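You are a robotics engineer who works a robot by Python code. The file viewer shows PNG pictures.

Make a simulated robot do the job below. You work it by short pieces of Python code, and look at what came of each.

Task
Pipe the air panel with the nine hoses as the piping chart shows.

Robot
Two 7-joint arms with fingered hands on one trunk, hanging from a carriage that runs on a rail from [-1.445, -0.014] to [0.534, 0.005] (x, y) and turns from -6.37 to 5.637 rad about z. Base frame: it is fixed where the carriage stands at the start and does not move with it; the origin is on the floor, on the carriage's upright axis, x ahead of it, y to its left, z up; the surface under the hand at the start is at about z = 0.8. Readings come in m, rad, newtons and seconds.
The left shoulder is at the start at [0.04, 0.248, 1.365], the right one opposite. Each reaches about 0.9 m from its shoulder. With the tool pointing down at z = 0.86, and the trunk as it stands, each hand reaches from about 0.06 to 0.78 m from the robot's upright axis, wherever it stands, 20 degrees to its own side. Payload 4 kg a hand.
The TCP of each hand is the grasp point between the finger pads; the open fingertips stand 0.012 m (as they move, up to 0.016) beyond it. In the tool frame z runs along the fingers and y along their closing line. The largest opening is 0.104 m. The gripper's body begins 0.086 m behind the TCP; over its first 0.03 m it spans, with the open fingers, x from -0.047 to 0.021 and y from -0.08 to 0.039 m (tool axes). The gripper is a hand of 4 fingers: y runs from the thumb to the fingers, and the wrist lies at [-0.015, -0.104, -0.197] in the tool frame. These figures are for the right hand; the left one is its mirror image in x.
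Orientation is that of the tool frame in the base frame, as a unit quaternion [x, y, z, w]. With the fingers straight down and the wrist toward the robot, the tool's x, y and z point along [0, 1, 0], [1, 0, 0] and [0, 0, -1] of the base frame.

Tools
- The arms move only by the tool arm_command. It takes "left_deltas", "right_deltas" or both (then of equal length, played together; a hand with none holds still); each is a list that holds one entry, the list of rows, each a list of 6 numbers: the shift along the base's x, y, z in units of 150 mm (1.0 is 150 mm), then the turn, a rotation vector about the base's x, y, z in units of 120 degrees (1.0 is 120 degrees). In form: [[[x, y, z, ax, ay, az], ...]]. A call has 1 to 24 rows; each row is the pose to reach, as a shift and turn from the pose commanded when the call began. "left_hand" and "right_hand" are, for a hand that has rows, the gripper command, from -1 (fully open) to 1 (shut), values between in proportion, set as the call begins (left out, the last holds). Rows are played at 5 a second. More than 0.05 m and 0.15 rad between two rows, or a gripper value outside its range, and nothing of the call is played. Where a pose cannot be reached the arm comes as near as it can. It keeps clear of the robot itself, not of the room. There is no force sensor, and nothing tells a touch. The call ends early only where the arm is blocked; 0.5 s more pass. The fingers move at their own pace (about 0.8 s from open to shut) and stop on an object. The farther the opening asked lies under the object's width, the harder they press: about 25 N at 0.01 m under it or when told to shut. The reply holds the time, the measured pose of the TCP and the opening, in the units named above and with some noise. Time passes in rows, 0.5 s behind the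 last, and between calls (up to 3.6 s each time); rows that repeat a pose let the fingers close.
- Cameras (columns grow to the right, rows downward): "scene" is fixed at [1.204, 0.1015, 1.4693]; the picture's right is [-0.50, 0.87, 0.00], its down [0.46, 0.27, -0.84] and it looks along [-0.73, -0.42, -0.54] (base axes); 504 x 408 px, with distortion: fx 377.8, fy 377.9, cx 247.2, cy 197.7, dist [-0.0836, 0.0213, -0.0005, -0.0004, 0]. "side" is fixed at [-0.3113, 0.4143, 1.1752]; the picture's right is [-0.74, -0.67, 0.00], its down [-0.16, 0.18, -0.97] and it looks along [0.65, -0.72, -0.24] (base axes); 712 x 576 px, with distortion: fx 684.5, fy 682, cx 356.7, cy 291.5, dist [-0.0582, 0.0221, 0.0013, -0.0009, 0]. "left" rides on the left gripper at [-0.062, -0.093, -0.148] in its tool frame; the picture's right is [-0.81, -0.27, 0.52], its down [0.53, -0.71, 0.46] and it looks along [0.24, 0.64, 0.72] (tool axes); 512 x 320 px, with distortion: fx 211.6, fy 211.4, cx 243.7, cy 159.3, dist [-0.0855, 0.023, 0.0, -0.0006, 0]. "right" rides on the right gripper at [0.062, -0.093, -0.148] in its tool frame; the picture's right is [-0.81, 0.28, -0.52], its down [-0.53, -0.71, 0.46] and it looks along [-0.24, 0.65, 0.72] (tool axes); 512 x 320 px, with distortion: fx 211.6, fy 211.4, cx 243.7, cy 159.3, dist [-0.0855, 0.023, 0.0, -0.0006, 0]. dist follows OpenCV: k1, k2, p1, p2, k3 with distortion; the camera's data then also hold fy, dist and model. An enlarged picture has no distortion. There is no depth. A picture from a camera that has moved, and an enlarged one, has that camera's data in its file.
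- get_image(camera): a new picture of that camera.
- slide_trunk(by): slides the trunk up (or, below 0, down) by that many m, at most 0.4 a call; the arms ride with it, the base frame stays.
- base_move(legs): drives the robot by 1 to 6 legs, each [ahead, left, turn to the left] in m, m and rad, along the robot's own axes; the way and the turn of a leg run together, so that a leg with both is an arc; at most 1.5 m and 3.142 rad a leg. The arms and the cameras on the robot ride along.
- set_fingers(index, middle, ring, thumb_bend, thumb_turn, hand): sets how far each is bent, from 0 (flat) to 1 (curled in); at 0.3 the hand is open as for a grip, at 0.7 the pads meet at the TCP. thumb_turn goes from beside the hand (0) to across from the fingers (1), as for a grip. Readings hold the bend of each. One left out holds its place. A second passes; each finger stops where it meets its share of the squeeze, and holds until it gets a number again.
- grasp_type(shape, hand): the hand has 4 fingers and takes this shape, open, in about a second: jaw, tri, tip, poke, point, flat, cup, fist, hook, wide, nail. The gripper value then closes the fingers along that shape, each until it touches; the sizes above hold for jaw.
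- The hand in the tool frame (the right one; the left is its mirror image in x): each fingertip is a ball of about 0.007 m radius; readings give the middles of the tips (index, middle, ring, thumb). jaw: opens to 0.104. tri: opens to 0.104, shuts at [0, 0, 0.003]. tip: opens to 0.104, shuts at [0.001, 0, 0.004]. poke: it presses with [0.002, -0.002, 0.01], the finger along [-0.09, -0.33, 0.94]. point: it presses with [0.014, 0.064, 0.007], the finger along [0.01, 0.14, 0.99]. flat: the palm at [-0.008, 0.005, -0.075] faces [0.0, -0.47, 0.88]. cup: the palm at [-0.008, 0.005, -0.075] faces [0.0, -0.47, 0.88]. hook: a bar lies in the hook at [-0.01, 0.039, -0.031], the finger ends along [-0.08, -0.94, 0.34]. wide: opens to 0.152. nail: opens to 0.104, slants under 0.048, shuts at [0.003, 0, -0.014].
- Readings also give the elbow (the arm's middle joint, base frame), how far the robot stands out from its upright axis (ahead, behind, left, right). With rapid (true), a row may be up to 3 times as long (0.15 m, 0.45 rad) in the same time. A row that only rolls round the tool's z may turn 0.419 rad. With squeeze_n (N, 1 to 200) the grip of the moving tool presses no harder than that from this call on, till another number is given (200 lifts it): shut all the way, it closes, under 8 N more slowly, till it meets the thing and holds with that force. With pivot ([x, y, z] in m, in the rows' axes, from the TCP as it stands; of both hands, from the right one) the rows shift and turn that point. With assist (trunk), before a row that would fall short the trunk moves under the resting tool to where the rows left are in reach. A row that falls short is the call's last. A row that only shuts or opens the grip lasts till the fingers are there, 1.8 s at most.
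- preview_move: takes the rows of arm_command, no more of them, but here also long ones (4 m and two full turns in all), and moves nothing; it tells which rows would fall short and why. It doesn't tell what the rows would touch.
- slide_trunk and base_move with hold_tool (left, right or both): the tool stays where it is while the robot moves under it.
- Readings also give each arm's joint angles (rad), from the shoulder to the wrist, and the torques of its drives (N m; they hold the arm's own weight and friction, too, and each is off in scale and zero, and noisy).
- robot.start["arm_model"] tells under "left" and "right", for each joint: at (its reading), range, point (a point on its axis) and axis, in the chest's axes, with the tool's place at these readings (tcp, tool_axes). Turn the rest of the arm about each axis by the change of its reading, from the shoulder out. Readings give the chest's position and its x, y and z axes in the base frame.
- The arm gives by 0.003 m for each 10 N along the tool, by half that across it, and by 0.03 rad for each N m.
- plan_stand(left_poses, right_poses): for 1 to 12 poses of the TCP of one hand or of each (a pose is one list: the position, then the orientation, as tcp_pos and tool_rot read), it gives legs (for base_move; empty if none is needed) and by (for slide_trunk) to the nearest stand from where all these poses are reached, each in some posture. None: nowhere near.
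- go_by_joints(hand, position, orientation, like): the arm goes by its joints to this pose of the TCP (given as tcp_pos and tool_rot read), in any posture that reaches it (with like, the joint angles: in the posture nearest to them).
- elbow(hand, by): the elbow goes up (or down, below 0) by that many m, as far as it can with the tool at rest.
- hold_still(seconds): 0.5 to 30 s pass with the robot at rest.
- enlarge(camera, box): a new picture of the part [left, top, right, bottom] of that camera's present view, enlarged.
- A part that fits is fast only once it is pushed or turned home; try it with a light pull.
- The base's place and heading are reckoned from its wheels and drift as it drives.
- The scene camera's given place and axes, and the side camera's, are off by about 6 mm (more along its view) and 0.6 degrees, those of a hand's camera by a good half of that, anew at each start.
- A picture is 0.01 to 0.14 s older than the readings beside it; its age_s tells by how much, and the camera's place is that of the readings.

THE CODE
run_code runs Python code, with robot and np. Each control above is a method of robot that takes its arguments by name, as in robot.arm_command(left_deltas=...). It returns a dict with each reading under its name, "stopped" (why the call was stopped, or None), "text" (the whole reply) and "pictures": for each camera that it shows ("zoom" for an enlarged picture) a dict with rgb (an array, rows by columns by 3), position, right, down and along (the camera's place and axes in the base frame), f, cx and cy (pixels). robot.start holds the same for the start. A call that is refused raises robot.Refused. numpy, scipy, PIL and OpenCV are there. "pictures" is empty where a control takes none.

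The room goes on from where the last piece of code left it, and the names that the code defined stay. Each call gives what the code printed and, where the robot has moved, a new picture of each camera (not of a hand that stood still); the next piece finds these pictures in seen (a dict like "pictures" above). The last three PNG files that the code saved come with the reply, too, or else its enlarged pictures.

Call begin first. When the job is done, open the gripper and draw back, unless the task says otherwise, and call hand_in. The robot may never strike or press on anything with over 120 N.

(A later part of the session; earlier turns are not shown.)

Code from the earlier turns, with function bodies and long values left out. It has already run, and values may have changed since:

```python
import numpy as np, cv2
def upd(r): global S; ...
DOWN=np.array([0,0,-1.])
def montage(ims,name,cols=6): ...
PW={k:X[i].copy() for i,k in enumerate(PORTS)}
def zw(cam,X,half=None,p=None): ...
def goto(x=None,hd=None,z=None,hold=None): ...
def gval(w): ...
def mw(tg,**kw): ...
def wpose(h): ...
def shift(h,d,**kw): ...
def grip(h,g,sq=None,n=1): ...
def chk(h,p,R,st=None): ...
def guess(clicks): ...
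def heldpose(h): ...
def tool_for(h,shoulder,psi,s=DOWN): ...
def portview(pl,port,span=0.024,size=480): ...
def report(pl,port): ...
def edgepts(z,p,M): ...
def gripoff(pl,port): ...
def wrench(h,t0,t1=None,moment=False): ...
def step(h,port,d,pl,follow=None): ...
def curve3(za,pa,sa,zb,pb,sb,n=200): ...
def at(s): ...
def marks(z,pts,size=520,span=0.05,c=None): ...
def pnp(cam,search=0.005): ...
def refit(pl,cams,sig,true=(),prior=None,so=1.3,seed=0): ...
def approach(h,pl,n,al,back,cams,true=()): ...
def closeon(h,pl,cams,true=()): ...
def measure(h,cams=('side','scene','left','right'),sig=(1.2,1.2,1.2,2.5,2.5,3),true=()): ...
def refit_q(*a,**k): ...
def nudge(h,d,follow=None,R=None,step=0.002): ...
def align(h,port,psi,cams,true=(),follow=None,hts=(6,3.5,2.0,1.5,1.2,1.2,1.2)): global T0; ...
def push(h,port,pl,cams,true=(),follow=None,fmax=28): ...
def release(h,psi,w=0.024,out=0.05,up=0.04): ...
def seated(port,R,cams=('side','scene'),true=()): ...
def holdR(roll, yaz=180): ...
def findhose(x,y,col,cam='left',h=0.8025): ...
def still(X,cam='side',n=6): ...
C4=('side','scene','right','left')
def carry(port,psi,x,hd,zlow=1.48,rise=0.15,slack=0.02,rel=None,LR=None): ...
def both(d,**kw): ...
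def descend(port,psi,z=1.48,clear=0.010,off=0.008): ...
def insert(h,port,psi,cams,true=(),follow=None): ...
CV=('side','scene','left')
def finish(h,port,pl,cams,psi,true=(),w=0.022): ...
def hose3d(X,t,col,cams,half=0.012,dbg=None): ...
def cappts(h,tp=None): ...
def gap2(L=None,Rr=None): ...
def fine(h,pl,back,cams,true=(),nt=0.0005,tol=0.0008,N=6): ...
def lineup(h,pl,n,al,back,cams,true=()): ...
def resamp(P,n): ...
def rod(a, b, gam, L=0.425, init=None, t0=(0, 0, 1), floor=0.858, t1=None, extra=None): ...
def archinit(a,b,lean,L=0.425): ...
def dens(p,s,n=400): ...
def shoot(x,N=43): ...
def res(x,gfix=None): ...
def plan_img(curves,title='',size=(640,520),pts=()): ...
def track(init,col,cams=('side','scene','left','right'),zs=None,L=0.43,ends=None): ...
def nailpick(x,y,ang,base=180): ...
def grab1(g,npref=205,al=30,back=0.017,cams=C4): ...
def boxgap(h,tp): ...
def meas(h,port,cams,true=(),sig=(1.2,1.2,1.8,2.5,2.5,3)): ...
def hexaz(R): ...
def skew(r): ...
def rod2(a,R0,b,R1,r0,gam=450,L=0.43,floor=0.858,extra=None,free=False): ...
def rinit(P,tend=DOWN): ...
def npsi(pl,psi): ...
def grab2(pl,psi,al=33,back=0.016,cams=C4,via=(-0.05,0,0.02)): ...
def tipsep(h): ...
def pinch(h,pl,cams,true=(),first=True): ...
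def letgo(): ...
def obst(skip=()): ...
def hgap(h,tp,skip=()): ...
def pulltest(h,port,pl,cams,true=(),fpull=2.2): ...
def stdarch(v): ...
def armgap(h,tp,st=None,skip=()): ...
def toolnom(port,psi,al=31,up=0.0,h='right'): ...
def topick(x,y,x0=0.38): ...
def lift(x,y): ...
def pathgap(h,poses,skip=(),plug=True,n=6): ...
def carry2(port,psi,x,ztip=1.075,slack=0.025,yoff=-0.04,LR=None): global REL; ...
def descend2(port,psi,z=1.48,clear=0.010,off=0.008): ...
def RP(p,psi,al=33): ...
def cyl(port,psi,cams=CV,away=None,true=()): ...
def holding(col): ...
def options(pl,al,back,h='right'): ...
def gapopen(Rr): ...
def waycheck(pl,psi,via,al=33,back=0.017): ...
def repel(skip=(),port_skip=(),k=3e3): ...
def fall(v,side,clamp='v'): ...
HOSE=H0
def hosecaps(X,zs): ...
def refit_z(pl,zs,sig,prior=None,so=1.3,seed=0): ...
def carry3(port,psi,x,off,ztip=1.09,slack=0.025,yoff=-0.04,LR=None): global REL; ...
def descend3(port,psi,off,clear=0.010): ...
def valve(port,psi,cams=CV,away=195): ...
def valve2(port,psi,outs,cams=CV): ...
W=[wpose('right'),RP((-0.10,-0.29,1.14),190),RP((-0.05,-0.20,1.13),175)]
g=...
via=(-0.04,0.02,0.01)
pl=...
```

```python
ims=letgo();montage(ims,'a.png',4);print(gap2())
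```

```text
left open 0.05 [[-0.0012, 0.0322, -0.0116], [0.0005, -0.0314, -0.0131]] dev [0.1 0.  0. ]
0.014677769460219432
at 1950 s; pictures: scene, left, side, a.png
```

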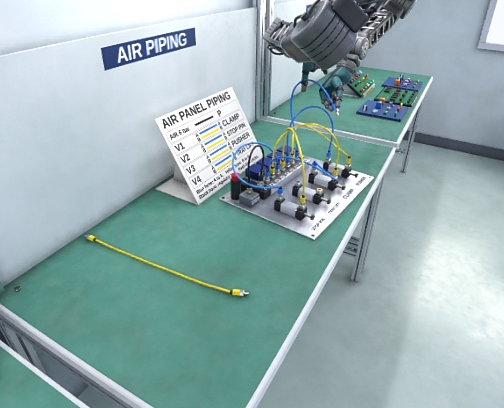

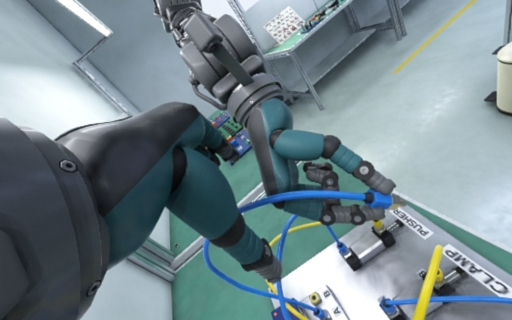

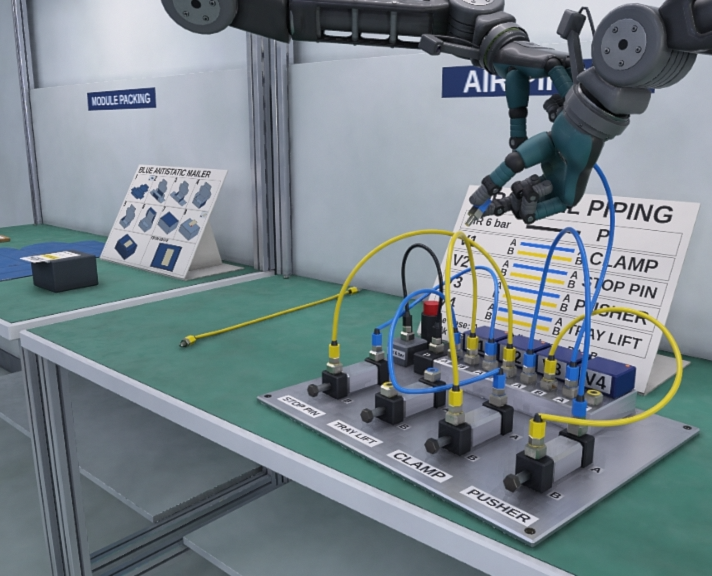

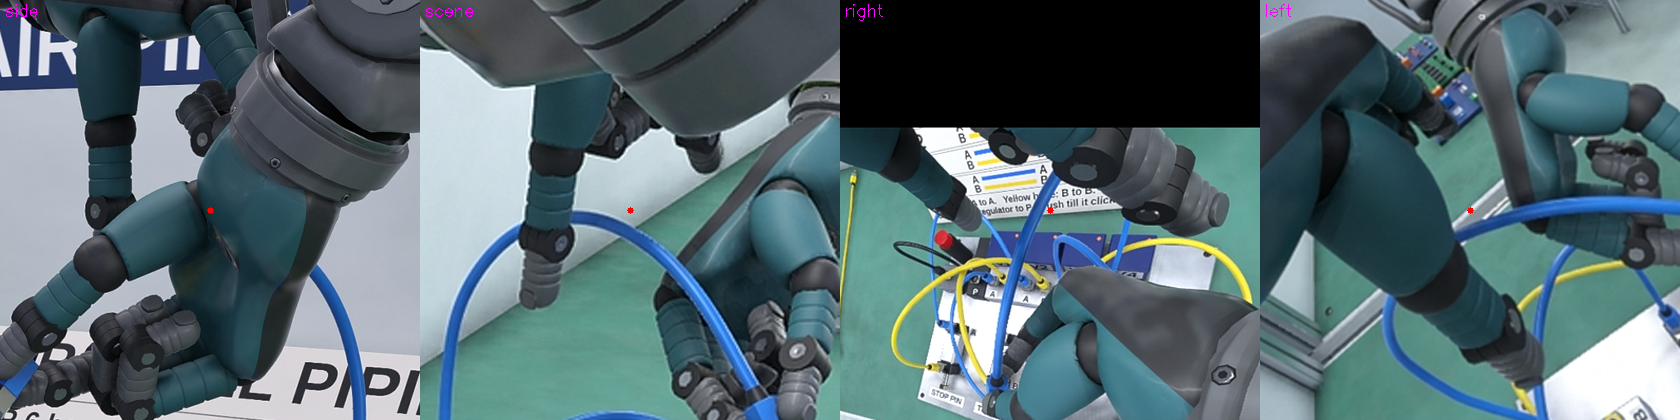

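```python
pL,RL=wpose('left')
for d in([0.005,-0.02,0.03],[0.01,-0.04,0.07]): print(gap2((pL+d,RL),None))
shift('left',[0.01,-0.04,0.07],step=0.012,quiet=True);grip('left',gval(0.03),200,n=3)
mw({'left':(np.array([0.20,-0.39,1.24]),holdR(20,170))},step=0.025,quiet=True)
mw({'left':(np.array([0.32,-0.39,1.19]),holdR(20,170))},step=0.025,quiet=True)
goto(0.18,z=1.56,hold='both')
for psi in (128,135):
  for off in [(0,0),(0.0,0.02),(-0.01,0.0),(-0.015,0.02)]:
    print(psi,off)
    for h in (0.22,0.18,0.14,0.10,0.07,0.04,0.012):
        t=tool_for('right',PW['TA']+[*off,h],psi);print('    ',h,hgap('right',t),pathgap('right',[t,t],n=1)[:4])
```

```text
0.0428284239176904
0.06260910863849205
left open 0.0318 [[-0.0012, 0.0225, 0.0045], [0.0004, -0.0228, 0.0031]] dev [-0.1  0.  -0.1]
stand [  0.18   -84.9513   1.5604] [0.1804, 0.0026, -1.485]
128 (0, 0)
     0.22 {'hose1B': (43, 0), 'hose2B': (50, 0), 'hose3A': (123, 8)} (33, 'hose1B', 'part', 18)
     0.18 {'hose1B': (11, 11), 'hose2B': (22, 0), 'hose1A': (91, 3)} (11, 'hose1B', 'part', 11)
     0.14 {'hose1B': (-8, 2), 'hose2B': (28, 0), 'hose1A': (53, 3)} (-8, 'hose1B', 'part', 2)
     0.1 {'hose1B': (-18, 12), 'hose1A': (20, 3), 'hose2B': (40, 5)} (-18, 'hose1B', 'part', 12)
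     0.07 {'hose1B': (0, 13), 'hose1A': (9, 4), 'hose2B': (53, 5)} (0, 'hose1B', 'part', 13)
     0.04 {'hose1A': (1, 5), 'hose1B': (18, 13), 'plugCA': (61, 11)} (1, 'hose1A', 'part', 5)
     0.012 {'hose1A': (-5, 5), 'hose1B': (29, 13), 'plugCA': (48, 11)} (-5, 'hose1A', 'part', 5)
128 (0.0, 0.02)
     0.22 {'hose1B': (45, 0), 'hose2B': (59, 0), 'hose1A': (132, 3)} (38, 'hose1B', 'part', 18)
     0.18 {'hose1B': (16, 11), 'hose2B': (36, 0), 'hose1A': (93, 3)} (16, 'hose1B', 'part', 11)
     0.14 {'hose1B': (-8, 8), 'hose2B': (41, 3), 'hose1A': (55, 3)} (-8, 'hose1B', 'part', 8)
     0.1 {'hose1B': (-17, 14), 'hose1A': (20, 3), 'hose2B': (54, 5)} (-17, 'hose1B', 'part', 14)
     0.07 {'hose1B': (-5, 13), 'hose1A': (6, 3), 'hose2B': (62, 5)} (-5, 'hose1B', 'part', 13)
     0.04 {'hose1A': (-3, 4), 'hose1B': (10, 13), 'plugCA': (66, 11)} (-3, 'hose1A', 'part', 4)
     0.012 {'hose1A': (-14, 5), 'hose1B': (19, 13), 'plugCB': (48, 13)} (-14, 'hose1A', 'part', 5)
128 (-0.01, 0.0)
     0.22 {'hose1B': (39, 0), 'hose2B': (54, 0), 'hose3A': (115, 8)} (26, 'hose1B', 'part', 18)
     0.18 {'hose1B': (6, 0), 'hose2B': (28, 0), 'hose1A': (94, 3)} (6, 'hose1B', 'part', 0)
     0.14 {'hose1B': (-6, 2), 'hose2B': (33, 0), 'hose1A': (57, 3)} (-6, 'hose1B', 'part', 2)
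     0.1 {'hose1B': (-12, 14), 'hose1A': (28, 3), 'hose2B': (47, 2)} (-12, 'hose1B', 'part', 14)
     0.07 {'hose1B': (-7, 13), 'hose1A': (18, 4), 'hose2B': (60, 2)} (-7, 'hose1B', 'part', 13)
     0.04 {'hose1A': (8, 5), 'hose1B': (9, 13), 'plugCA': (53, 11)} (8, 'hose1A', 'part', 5)
     0.012 {'hose1A': (4, 5), 'hose1B': (20, 13), 'plugCA': (39, 11)} (4, 'hose1A', 'part', 5)
128 (-0.015, 0.02)
     0.22 {'hose1B': (38, 0), 'hose2B': (66, 0), 'hose3A': (121, 8)} (27, 'hose1B', 'part', 18)
     0.18 {'hose1B': (7, 0), 'hose2B': (45, 0), 'hose1A': (97, 3)} (7, 'hose1B', 'part', 0)
     0.14 {'hose1B': (-9, 2), 'hose2B': (50, 0), 'hose1A': (61, 3)} (-9, 'hose1B', 'part', 2)
     0.1 {'hose1B': (-10, 12), 'hose1A': (31, 3), 'hose2B': (65, 5)} (-10, 'hose1B', 'part', 12)
     0.07 {'hose1B': (-15, 13), 'hose1A': (20, 3), 'hose2B': (74, 5)} (-15, 'hose1B', 'part', 13)
     0.04 {'hose1B': (-2, 13), 'hose1A': (11, 4), 'plugCA': (55, 11)} (-2, 'hose1B', 'part', 13)
     0.012 {'hose1A': (-1, 5), 'hose1B': (7, 13), 'plugCA': (41, 8)} (-1, 'hose1A', 'part', 5)
135 (0, 0)
     0.22 {'hose1B': (44, 0), 'hose2B': (50, 0), 'hose3A': (120, 8)} (33, 'hose1B', 'part', 18)
     0.18 {'hose1B': (12, 11), 'hose2B': (21, 0), 'hose1A': (91, 3)} (12, 'hose1B', 'part', 11)
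     0.14 {'hose1B': (-9, 2), 'hose2B': (26, 1), 'hose1A': (53, 3)} (-9, 'hose1B', 'part', 2)
     0.1 {'hose1B': (-15, 14), 'hose1A': (21, 3), 'hose2B': (40, 2)} (-15, 'hose1B', 'part', 14)
     0.07 {'hose1B': (-3, 13), 'hose1A': (12, 4), 'hose2B': (52, 12)} (-3, 'hose1B', 'part', 13)
     0.04 {'hose1A': (5, 5), 'hose1B': (12, 13), 'plugCA': (58, 11)} (5, 'hose1A', 'part', 5)
     0.012 {'hose1A': (0, 5), 'hose1B': (24, 13), 'plugCA': (44, 11)} (0, 'hose1A', 'part', 5)
135 (0.0, 0.02)
     0.22 {'hose1B': (45, 0), 'hose2B': (58, 0), 'hose3A': (130, 8)} (38, 'hose1B', 'part', 18)
     0.18 {'hose1B': (14, 11), 'hose2B': (35, 0), 'hose1A': (94, 3)} (14, 'hose1B', 'part', 11)
     0.14 {'hose1B': (-8, 11), 'hose2B': (41, 0), 'hose1A': (56, 3)} (-8, 'hose1B', 'part', 11)
     0.1 {'hose1B': (-15, 12), 'hose1A': (21, 3), 'hose2B': (55, 2)} (-15, 'hose1B', 'part', 12)
     0.07 {'hose1B': (-7, 13), 'hose1A': (8, 3), 'hose2B': (67, 5)} (-7, 'hose1B', 'part', 13)
     0.04 {'hose1A': (0, 4), 'hose1B': (6, 13), 'plugCA': (62, 11)} (0, 'hose1A', 'part', 4)
     0.012 {'hose1A': (-10, 5), 'hose1B': (16, 13), 'plugCA': (50, 11)} (-10, 'hose1A', 'part', 5)
135 (-0.01, 0.0)
     0.22 {'hose1B': (40, 0), 'hose2B': (54, 0), 'hose3A': (113, 8)} (26, 'hose1B', 'part', 18)
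     0.18 {'hose1B': (6, 0), 'hose2B': (27, 0), 'hose1A': (94, 3)} (6, 'hose1B', 'part', 0)
     0.14 {'hose1B': (-5, 1), 'hose2B': (32, 0), 'hose1A': (58, 3)} (-5, 'hose1B', 'part', 1)
     0.1 {'hose1B': (-11, 12), 'hose1A': (29, 3), 'hose2B': (44, 2)} (-11, 'hose1B', 'part', 12)
     0.07 {'hose1B': (-12, 13), 'hose1A': (21, 4), 'hose2B': (56, 2)} (-12, 'hose1B', 'part', 13)
     0.04 {'hose1B': (4, 13), 'hose1A': (13, 5), 'plugCA': (50, 11)} (4, 'hose1B', 'part', 13)
     0.012 {'hose1A': (8, 5), 'hose1B': (15, 13), 'plugCA': (35, 11)} (8, 'hose1A', 'part', 5)
135 (-0.015, 0.02)
     0.22 {'hose1B': (38, 0), 'hose2B': (65, 0), 'hose3A': (119, 8)} (27, 'hose1B', 'part', 18)
     0.18 {'hose1B': (8, 0), 'hose2B': (44, 0), 'hose1A': (98, 3)} (8, 'hose1B', 'part', 0)
     0.14 {'hose1B': (-9, 2), 'hose2B': (49, 0), 'hose1A': (62, 3)} (-9, 'hose1B', 'part', 2)
     0.1 {'hose1B': (-7, 12), 'hose1A': (32, 3), 'hose2B': (62, 2)} (-7, 'hose1B', 'part', 12)
     0.07 {'hose1B': (-18, 13), 'hose1A': (22, 3), 'plugCA': (74, 11)} (-18, 'hose1B', 'part', 13)
     0.04 {'hose1B': (-5, 13), 'hose1A': (14, 4), 'plugCA': (51, 11)} (-5, 'hose1B', 'part', 13)
     0.012 {'hose1B': (3, 13), 'hose1A': (3, 5), 'plugCA': (37, 11)} (3, 'hose1B', 'part', 13)
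at 1962 s; pictures: scene, left, side
```

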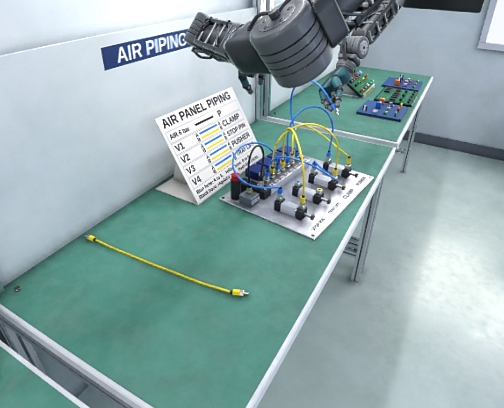

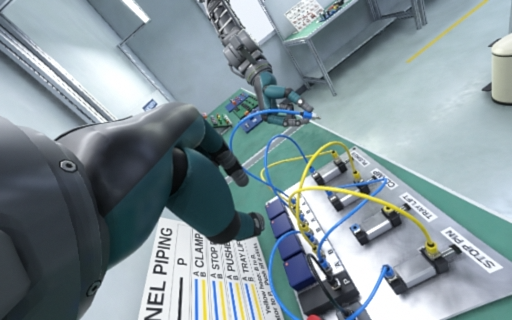

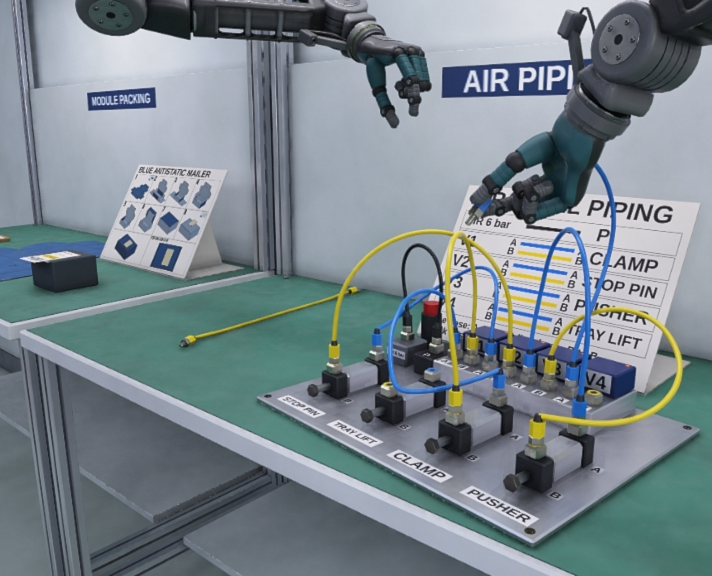

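```python
def bestpath(port,hs,psis,dxs,dys,skip=(),cap=15,w=0.12):
    O,ro,nm=obst(skip);from scipy.spatial import cKDTree
    T=cKDTree(O);out=[]
    for h in hs:
        best=[]
        for psi in psis:
            t=tool_for('right',PW[port]+[0,0,h],psi);P,r=cappts('right',t)
            q=PW[port]+[0,0,h];P=np.r_[P,q+np.array([0.008,-0.005,-0.02,-0.035])[:,None]*DOWN];r=np.r_[r,0.004,0.008,0.008,0.004]
            for dx in dxs:
                for dy in dys:
                    d,j=T.query(P+[dx,dy,0]);g=(d-r-ro[j])*1e3;i=g.argmin()
                    best.append((min(g[i],cap)-w*1e3*np.hypot(dx,dy),round(g[i]),psi,round(dx,3),round(dy,3),nm[j[i]],int(i//7)))
        best.sort(reverse=True);print(h,[b[1:] for b in best[:3]])
bestpath('TA',(0.2,0.17,0.14,0.12,0.10,0.085,0.07,0.055,0.04,0.025),range(100,145,10),np.arange(-0.02,0.05,0.005),np.arange(-0.02,0.04,0.01))
```

```text
0.2 [(25, 140, np.float64(0.0), np.float64(0.0), 'hose2B', 18), (25, 130, np.float64(0.0), np.float64(0.0), 'hose2B', 18), (25, 120, np.float64(0.0), np.float64(0.0), 'hose2B', 18)]
0.17 [(15, 100, np.float64(0.01), np.float64(0.01), 'hose1B', 8), (16, 100, np.float64(0.005), np.float64(0.02), 'hose1B', 8), (19, 100, np.float64(0.01), np.float64(0.02), 'hose1B', 8)]
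0.14 [(18, 100, np.float64(0.015), np.float64(0.02), 'hose1B', 8), (14, 100, np.float64(0.015), np.float64(0.01), 'hose1B', 8), (20, 100, np.float64(0.02), np.float64(0.02), 'hose2B', 4)]
0.12 [(16, 100, np.float64(0.015), np.float64(0.01), 'hose1B', 8), (15, 100, np.float64(0.01), np.float64(0.02), 'hose1B', 8), (17, 100, np.float64(0.015), np.float64(0.02), 'hose1A', 18)]
0.1 [(16, 100, np.float64(0.005), np.float64(0.03), 'hose1A', 18), (13, 100, np.float64(0.005), np.float64(0.02), 'hose1B', 12), (13, 100, np.float64(0.01), np.float64(0.02), 'hose1A', 3)]
0.085 [(8, 100, np.float64(0.0), np.float64(0.02), 'hose1B', 12), (6, 100, np.float64(0.005), np.float64(0.0), 'hose1A', 3), (7, 100, np.float64(0.0), np.float64(0.03), 'hose1A', 3)]
0.07 [(8, 100, np.float64(-0.01), np.float64(-0.01), 'hose1B', 12), (7, 110, np.float64(-0.005), np.float64(-0.01), 'hose1B', 12), (8, 100, np.float64(-0.01), np.float64(-0.02), 'hose1B', 12)]
0.055 [(13, 120, np.float64(-0.01), np.float64(-0.02), 'hose1A', 5), (13, 110, np.float64(-0.02), np.float64(-0.02), 'hose1B', 12), (12, 110, np.float64(-0.015), np.float64(-0.01), 'hose1A', 5)]
0.04 [(15, 120, np.float64(-0.02), np.float64(-0.02), 'hose1A', 5), (13, 130, np.float64(-0.01), np.float64(-0.02), 'hose1A', 5), (11, 130, np.float64(-0.01), np.float64(-0.01), 'hose1A', 5)]
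0.025 [(14, 120, np.float64(-0.02), np.float64(-0.02), 'hose1A', 5), (12, 130, np.float64(-0.015), np.float64(-0.01), 'hose1A', 5), (11, 130, np.float64(-0.01), np.float64(-0.02), 'hose1A', 5)]
at 1962 s; pictures: none, as the robot has not moved
```

```python
s1=np.array([0.25,0.2,-0.95]);s1/=np.linalg.norm(s1);s2=np.array([0.12,0.05,-0.99]);s2/=np.linalg.norm(s2)
W=[wpose('right'),tool_for('right',[0.135,-0.215,1.072],145,s1),tool_for('right',[0.195,-0.245,1.055],115,s2),tool_for('right',PW['TA']+[0.014,0.022,0.14],104)]
for i in range(3): print(pathgap('right',W[i:i+2],n=10),round(gap2(None,W[i+1]),3),armgap('right',W[i+1]))
if pathgap('right',W,n=10)[0]>5:
    for w in W[1:]:
        if not mw({'right':w},step=0.008,rstep=0.05,quiet=True): break
    upd(robot.hold_still(seconds=1));print(tipsep('right'))
```

```text
(36, 'hose1B', 'part', 18, 'leg', 0) 0.245 ('err 0.000 margin 0.18 forearm 232 hose1B', [-0.6, 0.7, -0.8, 2.3, -0.6, -1.0, 2.2])
(33, 'hose1B', 'part', 18, 'leg', 0) 0.179 ('err 0.000 margin 0.46 forearm 217 hose1B', [-0.6, 0.1, -0.9, 2.0, -1.2, -1.4, 2.4])
(13, 'hose1B', 'part', 8, 'leg', 0) 0.143 ('err 0.000 margin 0.27 forearm 161 hose2B', [-0.4, -0.1, -0.9, 1.6, -1.3, -1.5, 2.6])
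0.02213097376980959
at 1972 s; pictures: scene, right, side
```

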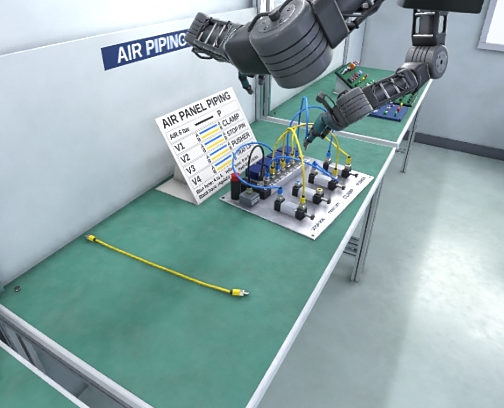

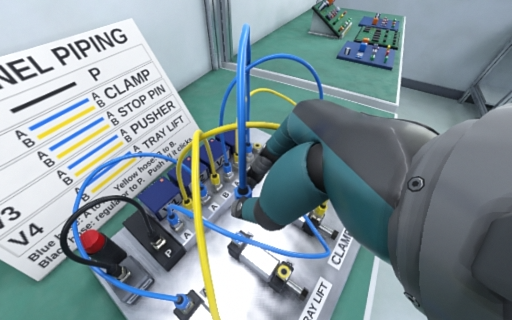

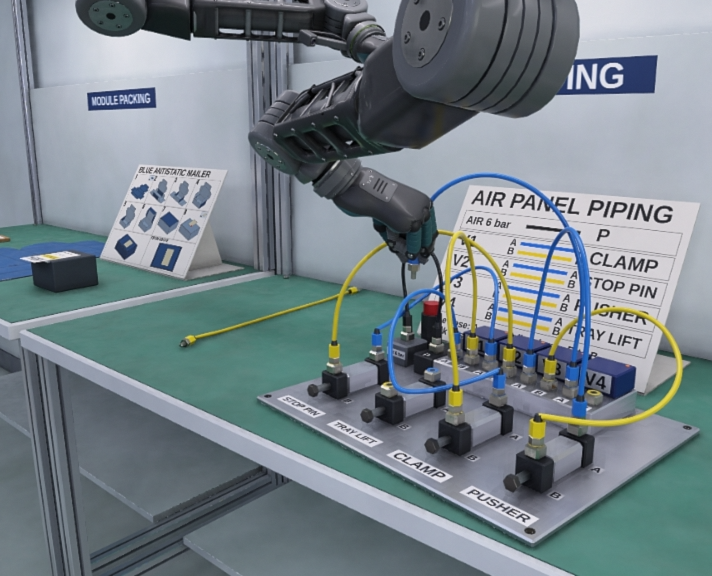

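```python
goto(z=1.50,hold='both')
for d,psi in (([0.005,0.02,0.10],104),([-0.005,-0.003,0.07],112)):
    w=tool_for('right',PW['TA']+d,psi);print(armgap('right',w))
    if not mw({'right':w},step=0.006,rstep=0.04,quiet=True): break
upd(robot.hold_still(seconds=1));print(tipsep('right'))
c=np.array([0.13,-0.31,0.97])
montage([cv2.resize(zw(k,c,half=h)['rgb'],(620,480)) for k,h in(('side',120),('scene',55),('left',130))],'a.png',3)
```

```text
stand [  0.1794 -84.9513   1.5003] [0.1804, 0.0026, -1.485]
('err 0.000 margin 0.29 forearm 131 hose2B', [-0.5, -0.1, -0.9, 1.7, -1.3, -1.5, 2.5])
('err 0.000 margin 0.36 forearm 105 hose2B', [-0.4, -0.0, -0.8, 1.6, -1.2, -1.4, 2.5])
0.021862067605786968
at 1978 s; pictures: scene, right, side, a.png
```

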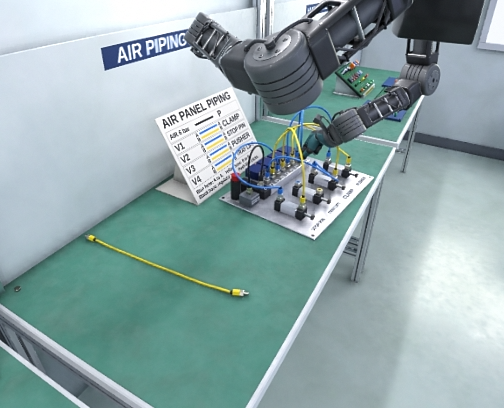

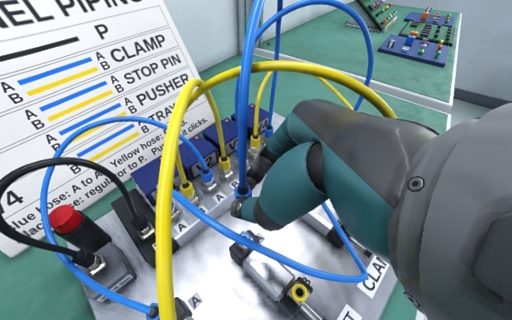

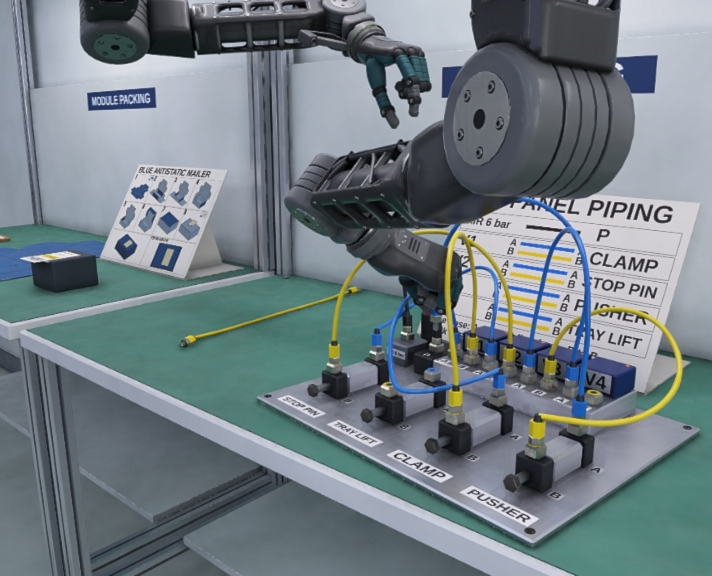

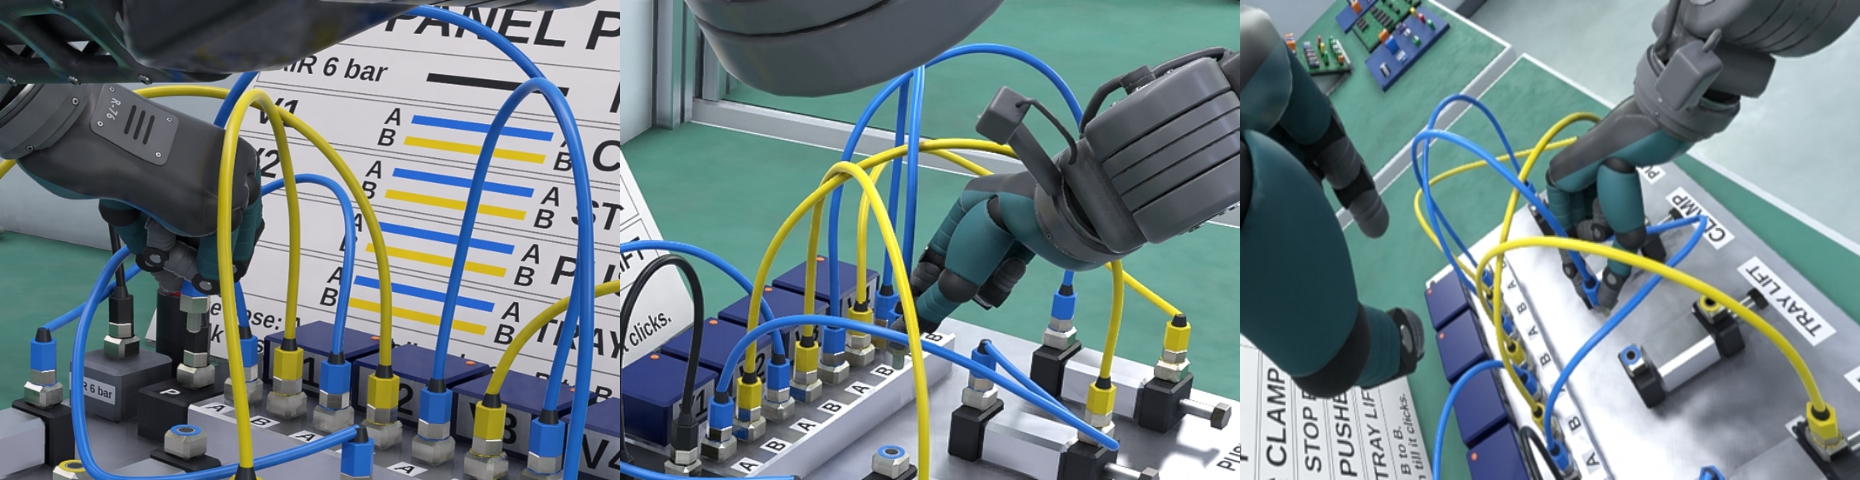

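```python
for d,psi in (([-0.008,-0.008,0.05],122),([-0.004,-0.004,0.035],130),([0,0,0.022],130)):
    w=tool_for('right',PW['TA']+d,psi)
    if not mw({'right':w},step=0.005,rstep=0.04,quiet=d[2]>0.03,hold=1): break
print(tipsep('right'))
pl=measure('right',sig=(2,2,2,3,3,4));report(pl,'TA')
montage([cv2.resize(zw(k,c,half=h)['rgb'],(620,480)) for k,h in(('side',120),('scene',55),('left',130))],'b.png',3)
montage(portview(pl,'TA',size=420),'a.png',4)
```

```text
right at [ 0.1921 -0.2952  0.8955] err mm [ 1.3 -0.7  0.6] deg [-0.4  -0.09  0.28] open 0.0072
0.022111309323511352
plug [ 0.1932 -0.2969  0.8743] axis [ 0.0073  0.0293 -0.9995] [('side', 17.6, [-0.1, 0.0]), ('scene', 17.3, [-0.1, -0.0]), ('left', 10.9, [-0.2, -2.0]), ('right', 2.9, [0.8, -0.1])]
== tip-port mm x 2.77 y 0.52 z 7.04 | tilt x 0.4 y 1.7 deg | shoulder gap 19.03
at 1982 s; pictures: scene, right, side, b.png, a.png
```

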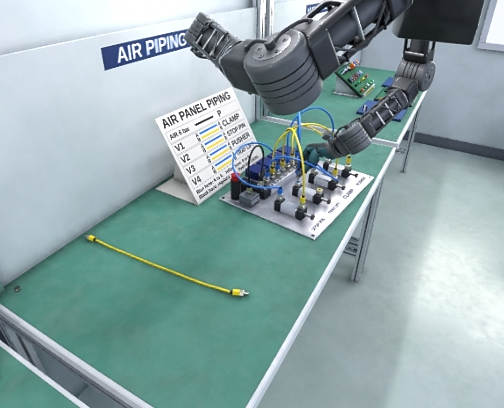

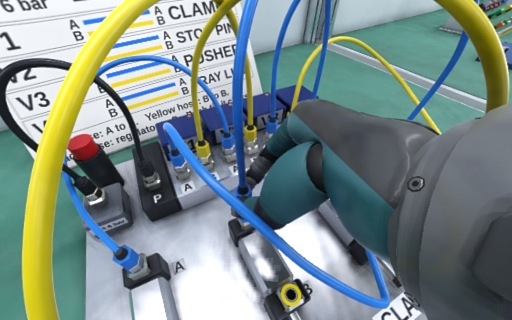

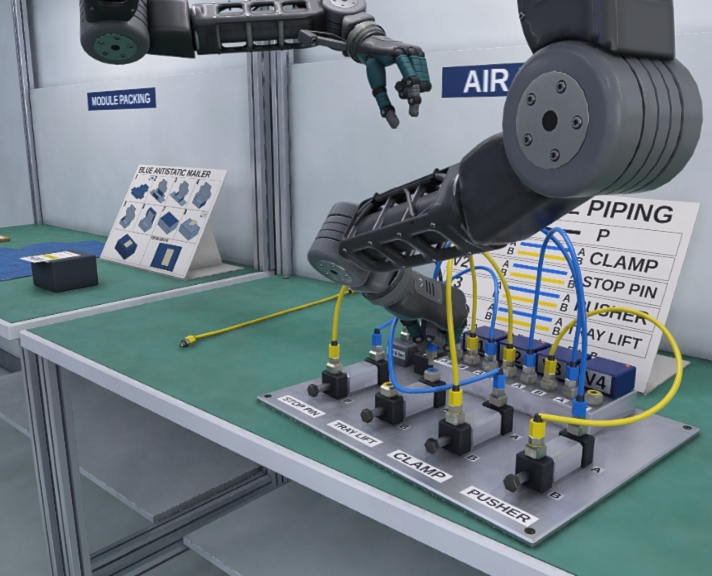

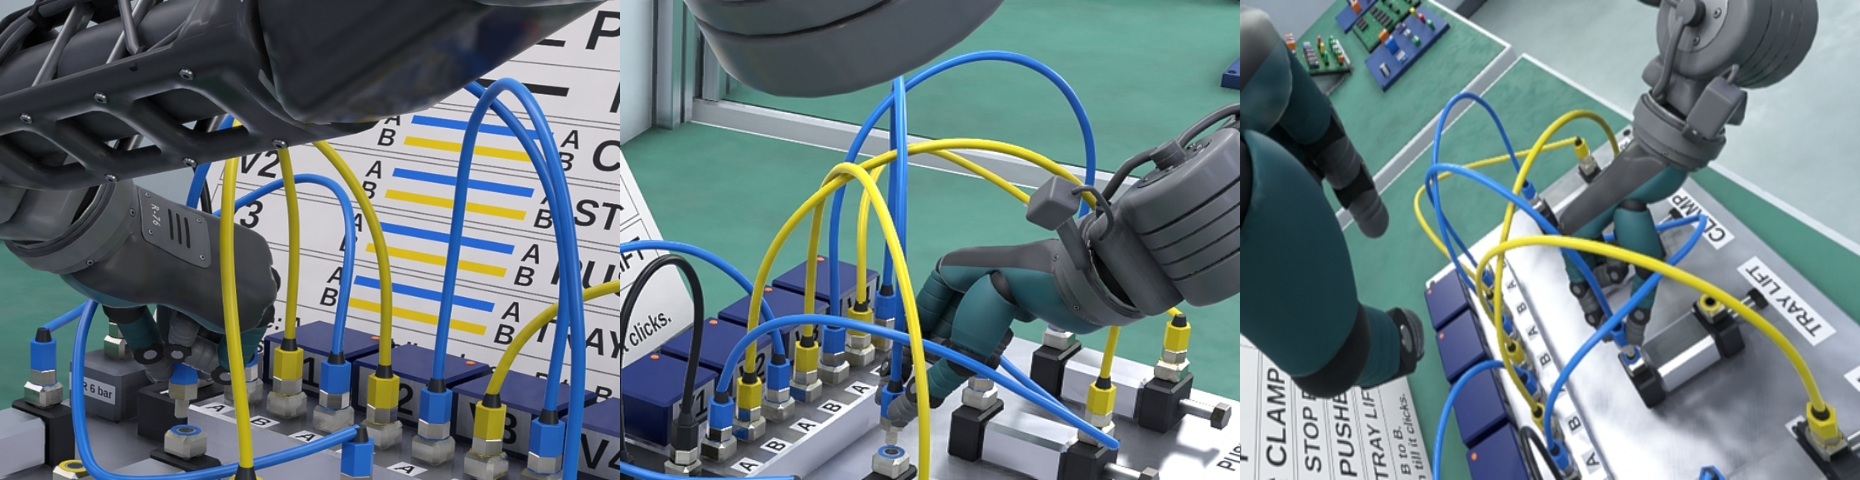

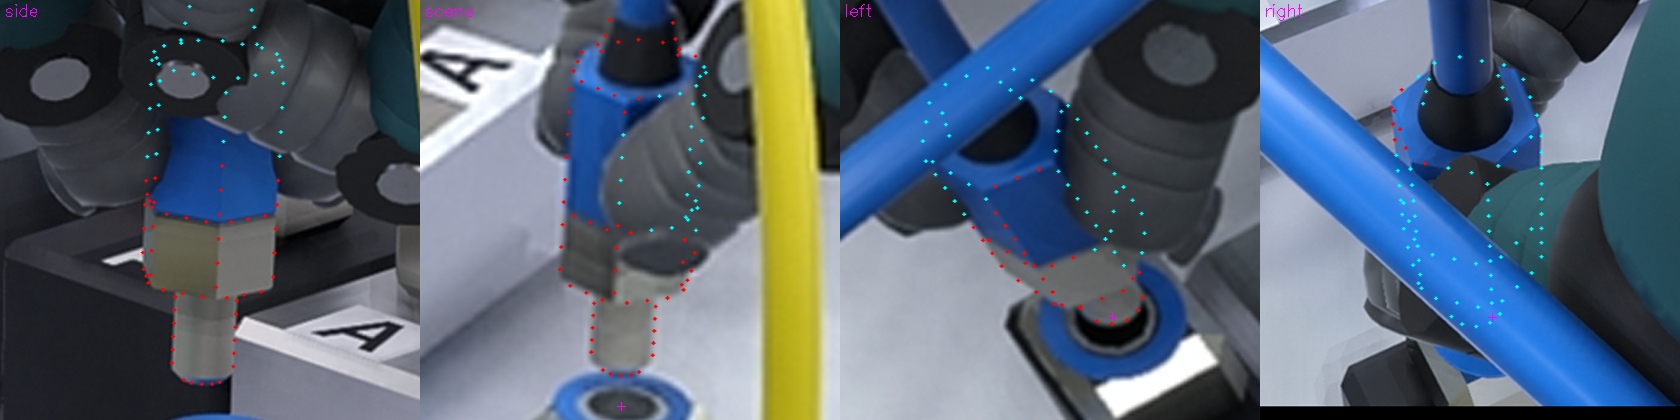

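```python
pl,st,ims=insert('right','TA',130,CV,(),None);print(st)
if st=='held':
    pl=finish('right','TA',pl,CV,130)
    q=seated('TA',pl[1],('side','scene','left'));ims+=[cv2.resize(i,(400,400)) for i in q[2][:3]]
montage(ims,'a.png',3)
```

```text
tip -0.82  0.25   5.82 tilt -0.2  0.2  [('side', 16.4, [-0.0, 0.0]), ('scene', 20.0, [-0.0, -0.0]), ('left', 11.1, [-0.4, -1.9])]
   tip -0.42  0.14   4.65 tilt  0.1  0.3  [('side', 17.6, [-0.0, -0.0]), ('scene', 19.6, [-0.0, 0.0]), ('left', 11.2, [-0.4, -2.1])]
   tip  0.16 -0.67   1.57 tilt -0.2  0.3  [('side', 17.1, [-0.0, -0.0]), ('scene', 18.2, [-0.0, 0.0]), ('left', 12.1, [-0.5, -2.1])]
   tip  0.92  0.52   1.66 tilt  0.0  0.0  [('side', 16.7, [-0.0, -0.0]), ('scene', 18.8, [-0.1, 0.0]), ('left', 12.3, [-0.5, -2.1])]
   tip  0.01  0.16   0.51 tilt -0.4  0.1  [('side', 16.8, [-0.0, -0.0]), ('scene', 20.0, [-0.0, 0.0]), ('left', 12.2, [-0.5, -2.1])]
cmd [-0.  -0.1 -2.5] moved [-0.1  0.9 -2.4] F [ 0.2 -1.   0.2]   tip -0.08  0.13  -1.82 tilt -0.6  0.8  [('side', 15.2, [0.0, -0.0]), ('scene', 17.7, [-0.0, 0.1]), ('left', 11.6, [-0.5, -1.9])]
cmd [ 0.1 -0.1 -2.5] moved [-0.5 -0.9 -1.3] F [-0.3 -0.4  3.2]   tip -0.46  0.57  -2.87 tilt -1.1  1.5  [('side', 14.8, [-0.0, -0.0]), ('scene', 16.7, [-0.0, 0.0]), ('left', 13.3, [-0.4, -1.7])]
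cmd [-0.1  0.1 -3. ] moved [ 0.2 -0.3 -2.9] F [-0.2 -0.1  3.9]   tip -0.31  0.19  -5.42 tilt -1.2  1.1  [('side', 13.7, [0.0, -0.0]), ('scene', 16.0, [-0.0, 0.1]), ('left', 13.3, [-0.6, -1.9])]
cmd [-0.2  0.3 -3. ] moved [-0.6  0.1 -0.3] F [ 0.1 -0.8  6.6]   tip -0.35  0.41  -6.11 tilt -1.8  2.5  [('side', 13.7, [0.0, 0.1]), ('scene', 15.0, [-0.0, -0.0]), ('left', 12.7, [-0.2, -1.6])]
cmd [-0.4  0.6 -3. ] moved [ 1.2  0.1 -1.9] F [-0.3 -0.2 10.9]   tip -0.46  0.45  -7.56 tilt -2.0  2.8  [('side', 12.3, [0.0, -0.0]), ('scene', 15.0, [0.0, 0.1]), ('left', 13.8, [-0.4, -1.7])]
cmd [-0.4  0.7 -3. ] moved [-1.4  1.  -2.7] F [-0.2 -0.4  9.9]   tip -0.03  0.33 -10.57 tilt  0.6  1.1  [('side', 12.6, [-0.0, 0.1]), ('scene', 14.6, [-0.0, -0.0]), ('left', 13.2, [0.3, -1.3])]
cmd [ 0.3  0.2 -3. ] moved [-0.3  0.2 -2.7] F [-0.4 -0.5 12.3]   tip -0.17  0.57 -11.77 tilt  0.2  1.3  [('side', 11.2, [-0.0, 0.0]), ('scene', 14.0, [0.0, 0.0]), ('left', 12.8, [0.1, -1.3])]
home
seat F [-1.  -0.1 15.8]   tip -0.15  0.31 -12.10 tilt -0.4  1.1  [('side', 10.7, [0.0, -0.1]), ('scene', 14.5, [-0.0, 0.1]), ('left', 11.6, [0.2, -1.5])]
up 6.0 F [ 0.5 -1.5  4.7]; up 3.2 F [ 1.4 -1.9 -1. ]; up 1.1 F [ 2.1 -1.1 -4.9]; 
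   tip  0.11  0.48 -11.63 tilt  1.4  0.5  [('side', 11.3, [-0.0, 0.1]), ('scene', 14.0, [-0.0, -0.1]), ('left', 12.1, [0.3, -1.3])]
   tip  0.02  0.74 -11.69 tilt  0.7  1.4  [('side', 10.5, [-0.0, 0.1]), ('scene', 14.4, [-0.0, -0.0]), ('left', 12.1, [0.2, -1.2])]
reseat F [0.1 0.3 3.6] HELD
held
final F [-0.9  0.6  8.8]   tip -0.46  0.18 -11.84 tilt -0.7  0.3  [('side', 10.0, [0.0, 0.0]), ('scene', 13.9, [0.0, 0.0]), ('left', 12.5, [0.4, -1.5])]
right open 0.0236 [[0.0009, 0.0184, 0.0035], [-0.0002, -0.0194, 0.0032]] dev [ 0.4 -0.3 -2.9]
TA gap -0.61 plug [ 0.1904 -0.2971  0.8547] axis [-0.0111 -0.0016 -0.9999] [('side', 18.1, [-0.0, -0.0]), ('scene', 27.8, [-0.0, 0.0]), ('left', 22.9, [-0.5, -2.0])]
at 1999 s; pictures: scene, right, side, a.png
```

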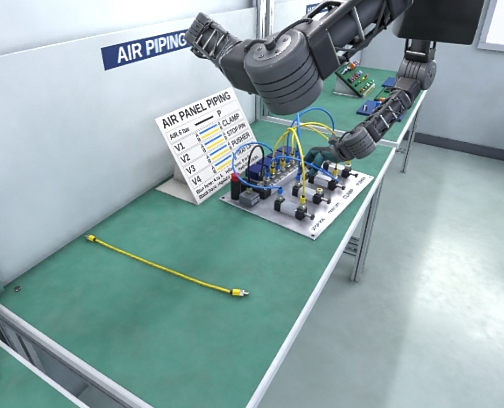

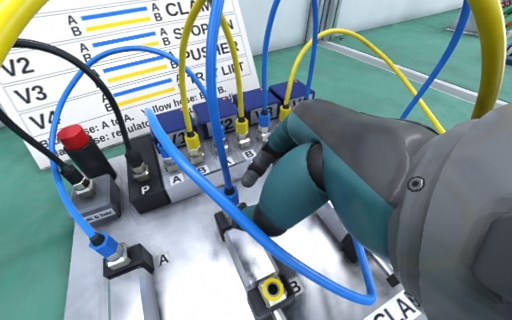

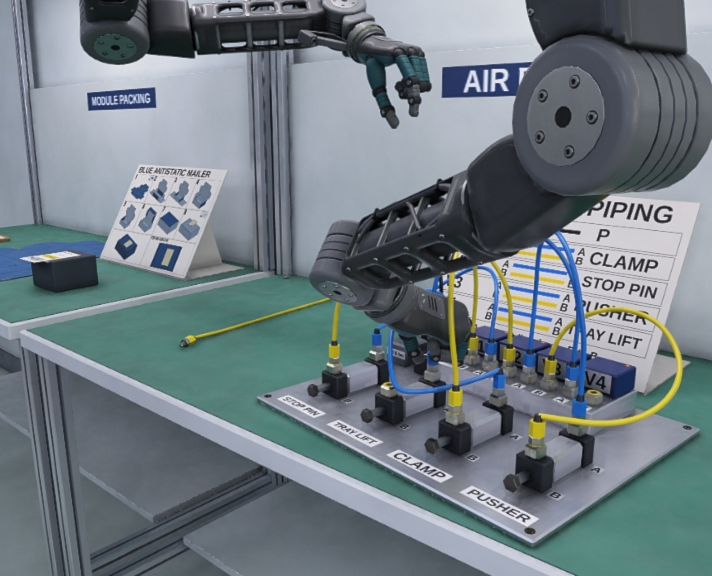

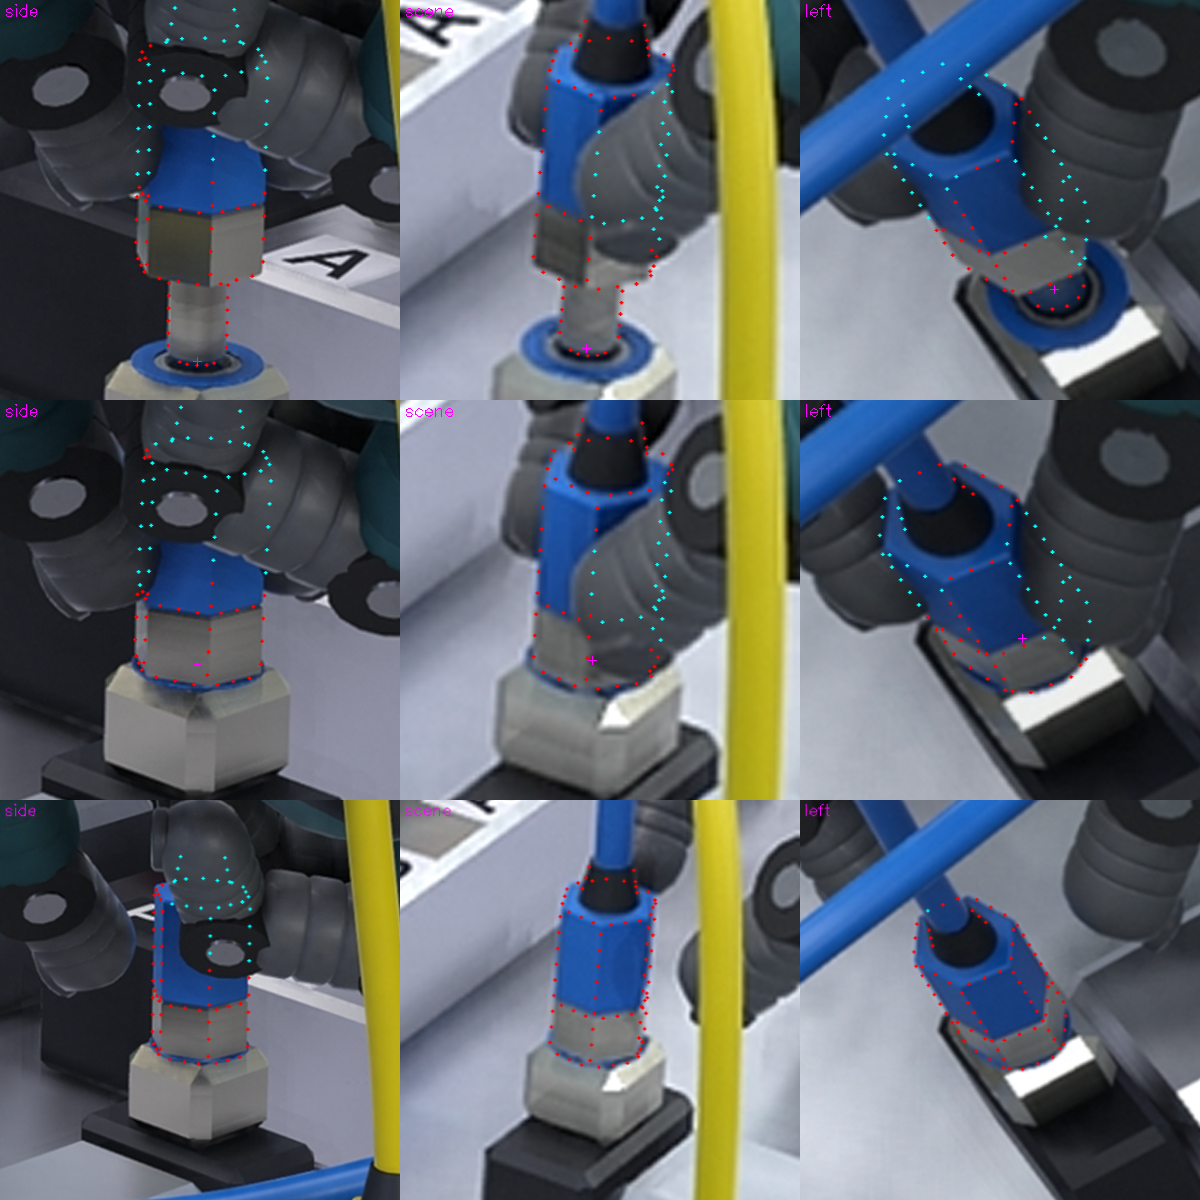

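```python
HOSE['4A']=stdarch('4A')
W=[wpose('right')]+[tool_for('right',PW['TA']+d,psi) for d,psi in (([-0.016,0.012,0.04],124),([-0.010,0.018,0.07],110),([0.003,0.03,0.10],102),([0.012,0.035,0.14],102),([0.012,0.045,0.21],105))]
for i in range(len(W)-1): print(pathgap('right',W[i:i+2],plug=False),hgap('right',W[i+1]))
for w in W[1:4]:
    if not mw({'right':w},step=0.006,rstep=0.04,quiet=True): break
montage([cv2.resize(zw(k,c,half=h)['rgb'],(620,480)) for k,h in(('side',120),('scene',55),('left',130))],'b.png',3)
```

```text
(-2, 'hose1A', 'part', 5, 'leg', 0) {'hose1B': (-1, 13), 'hose1A': (10, 4), 'hose4A': (14, 3)}
(-6, 'hose1B', 'part', 13, 'leg', 0) {'hose1B': (-5, 13), 'hose1A': (8, 3), 'hose4A': (17, 3)}
(-5, 'hose1B', 'part', 14, 'leg', 0) {'hose1B': (13, 8), 'hose1A': (16, 3), 'hose4A': (20, 0)}
(13, 'hose1B', 'part', 8, 'leg', 0) {'hose1B': (18, 8), 'hose4A': (28, 0), 'hose2B': (34, 3)}
(19, 'hose1B', 'part', 8, 'leg', 0) {'hose1B': (48, 0), 'hose2B': (63, 3), 'hose4A': (69, 0)}
at 2004 s; pictures: scene, right, side, b.png
```

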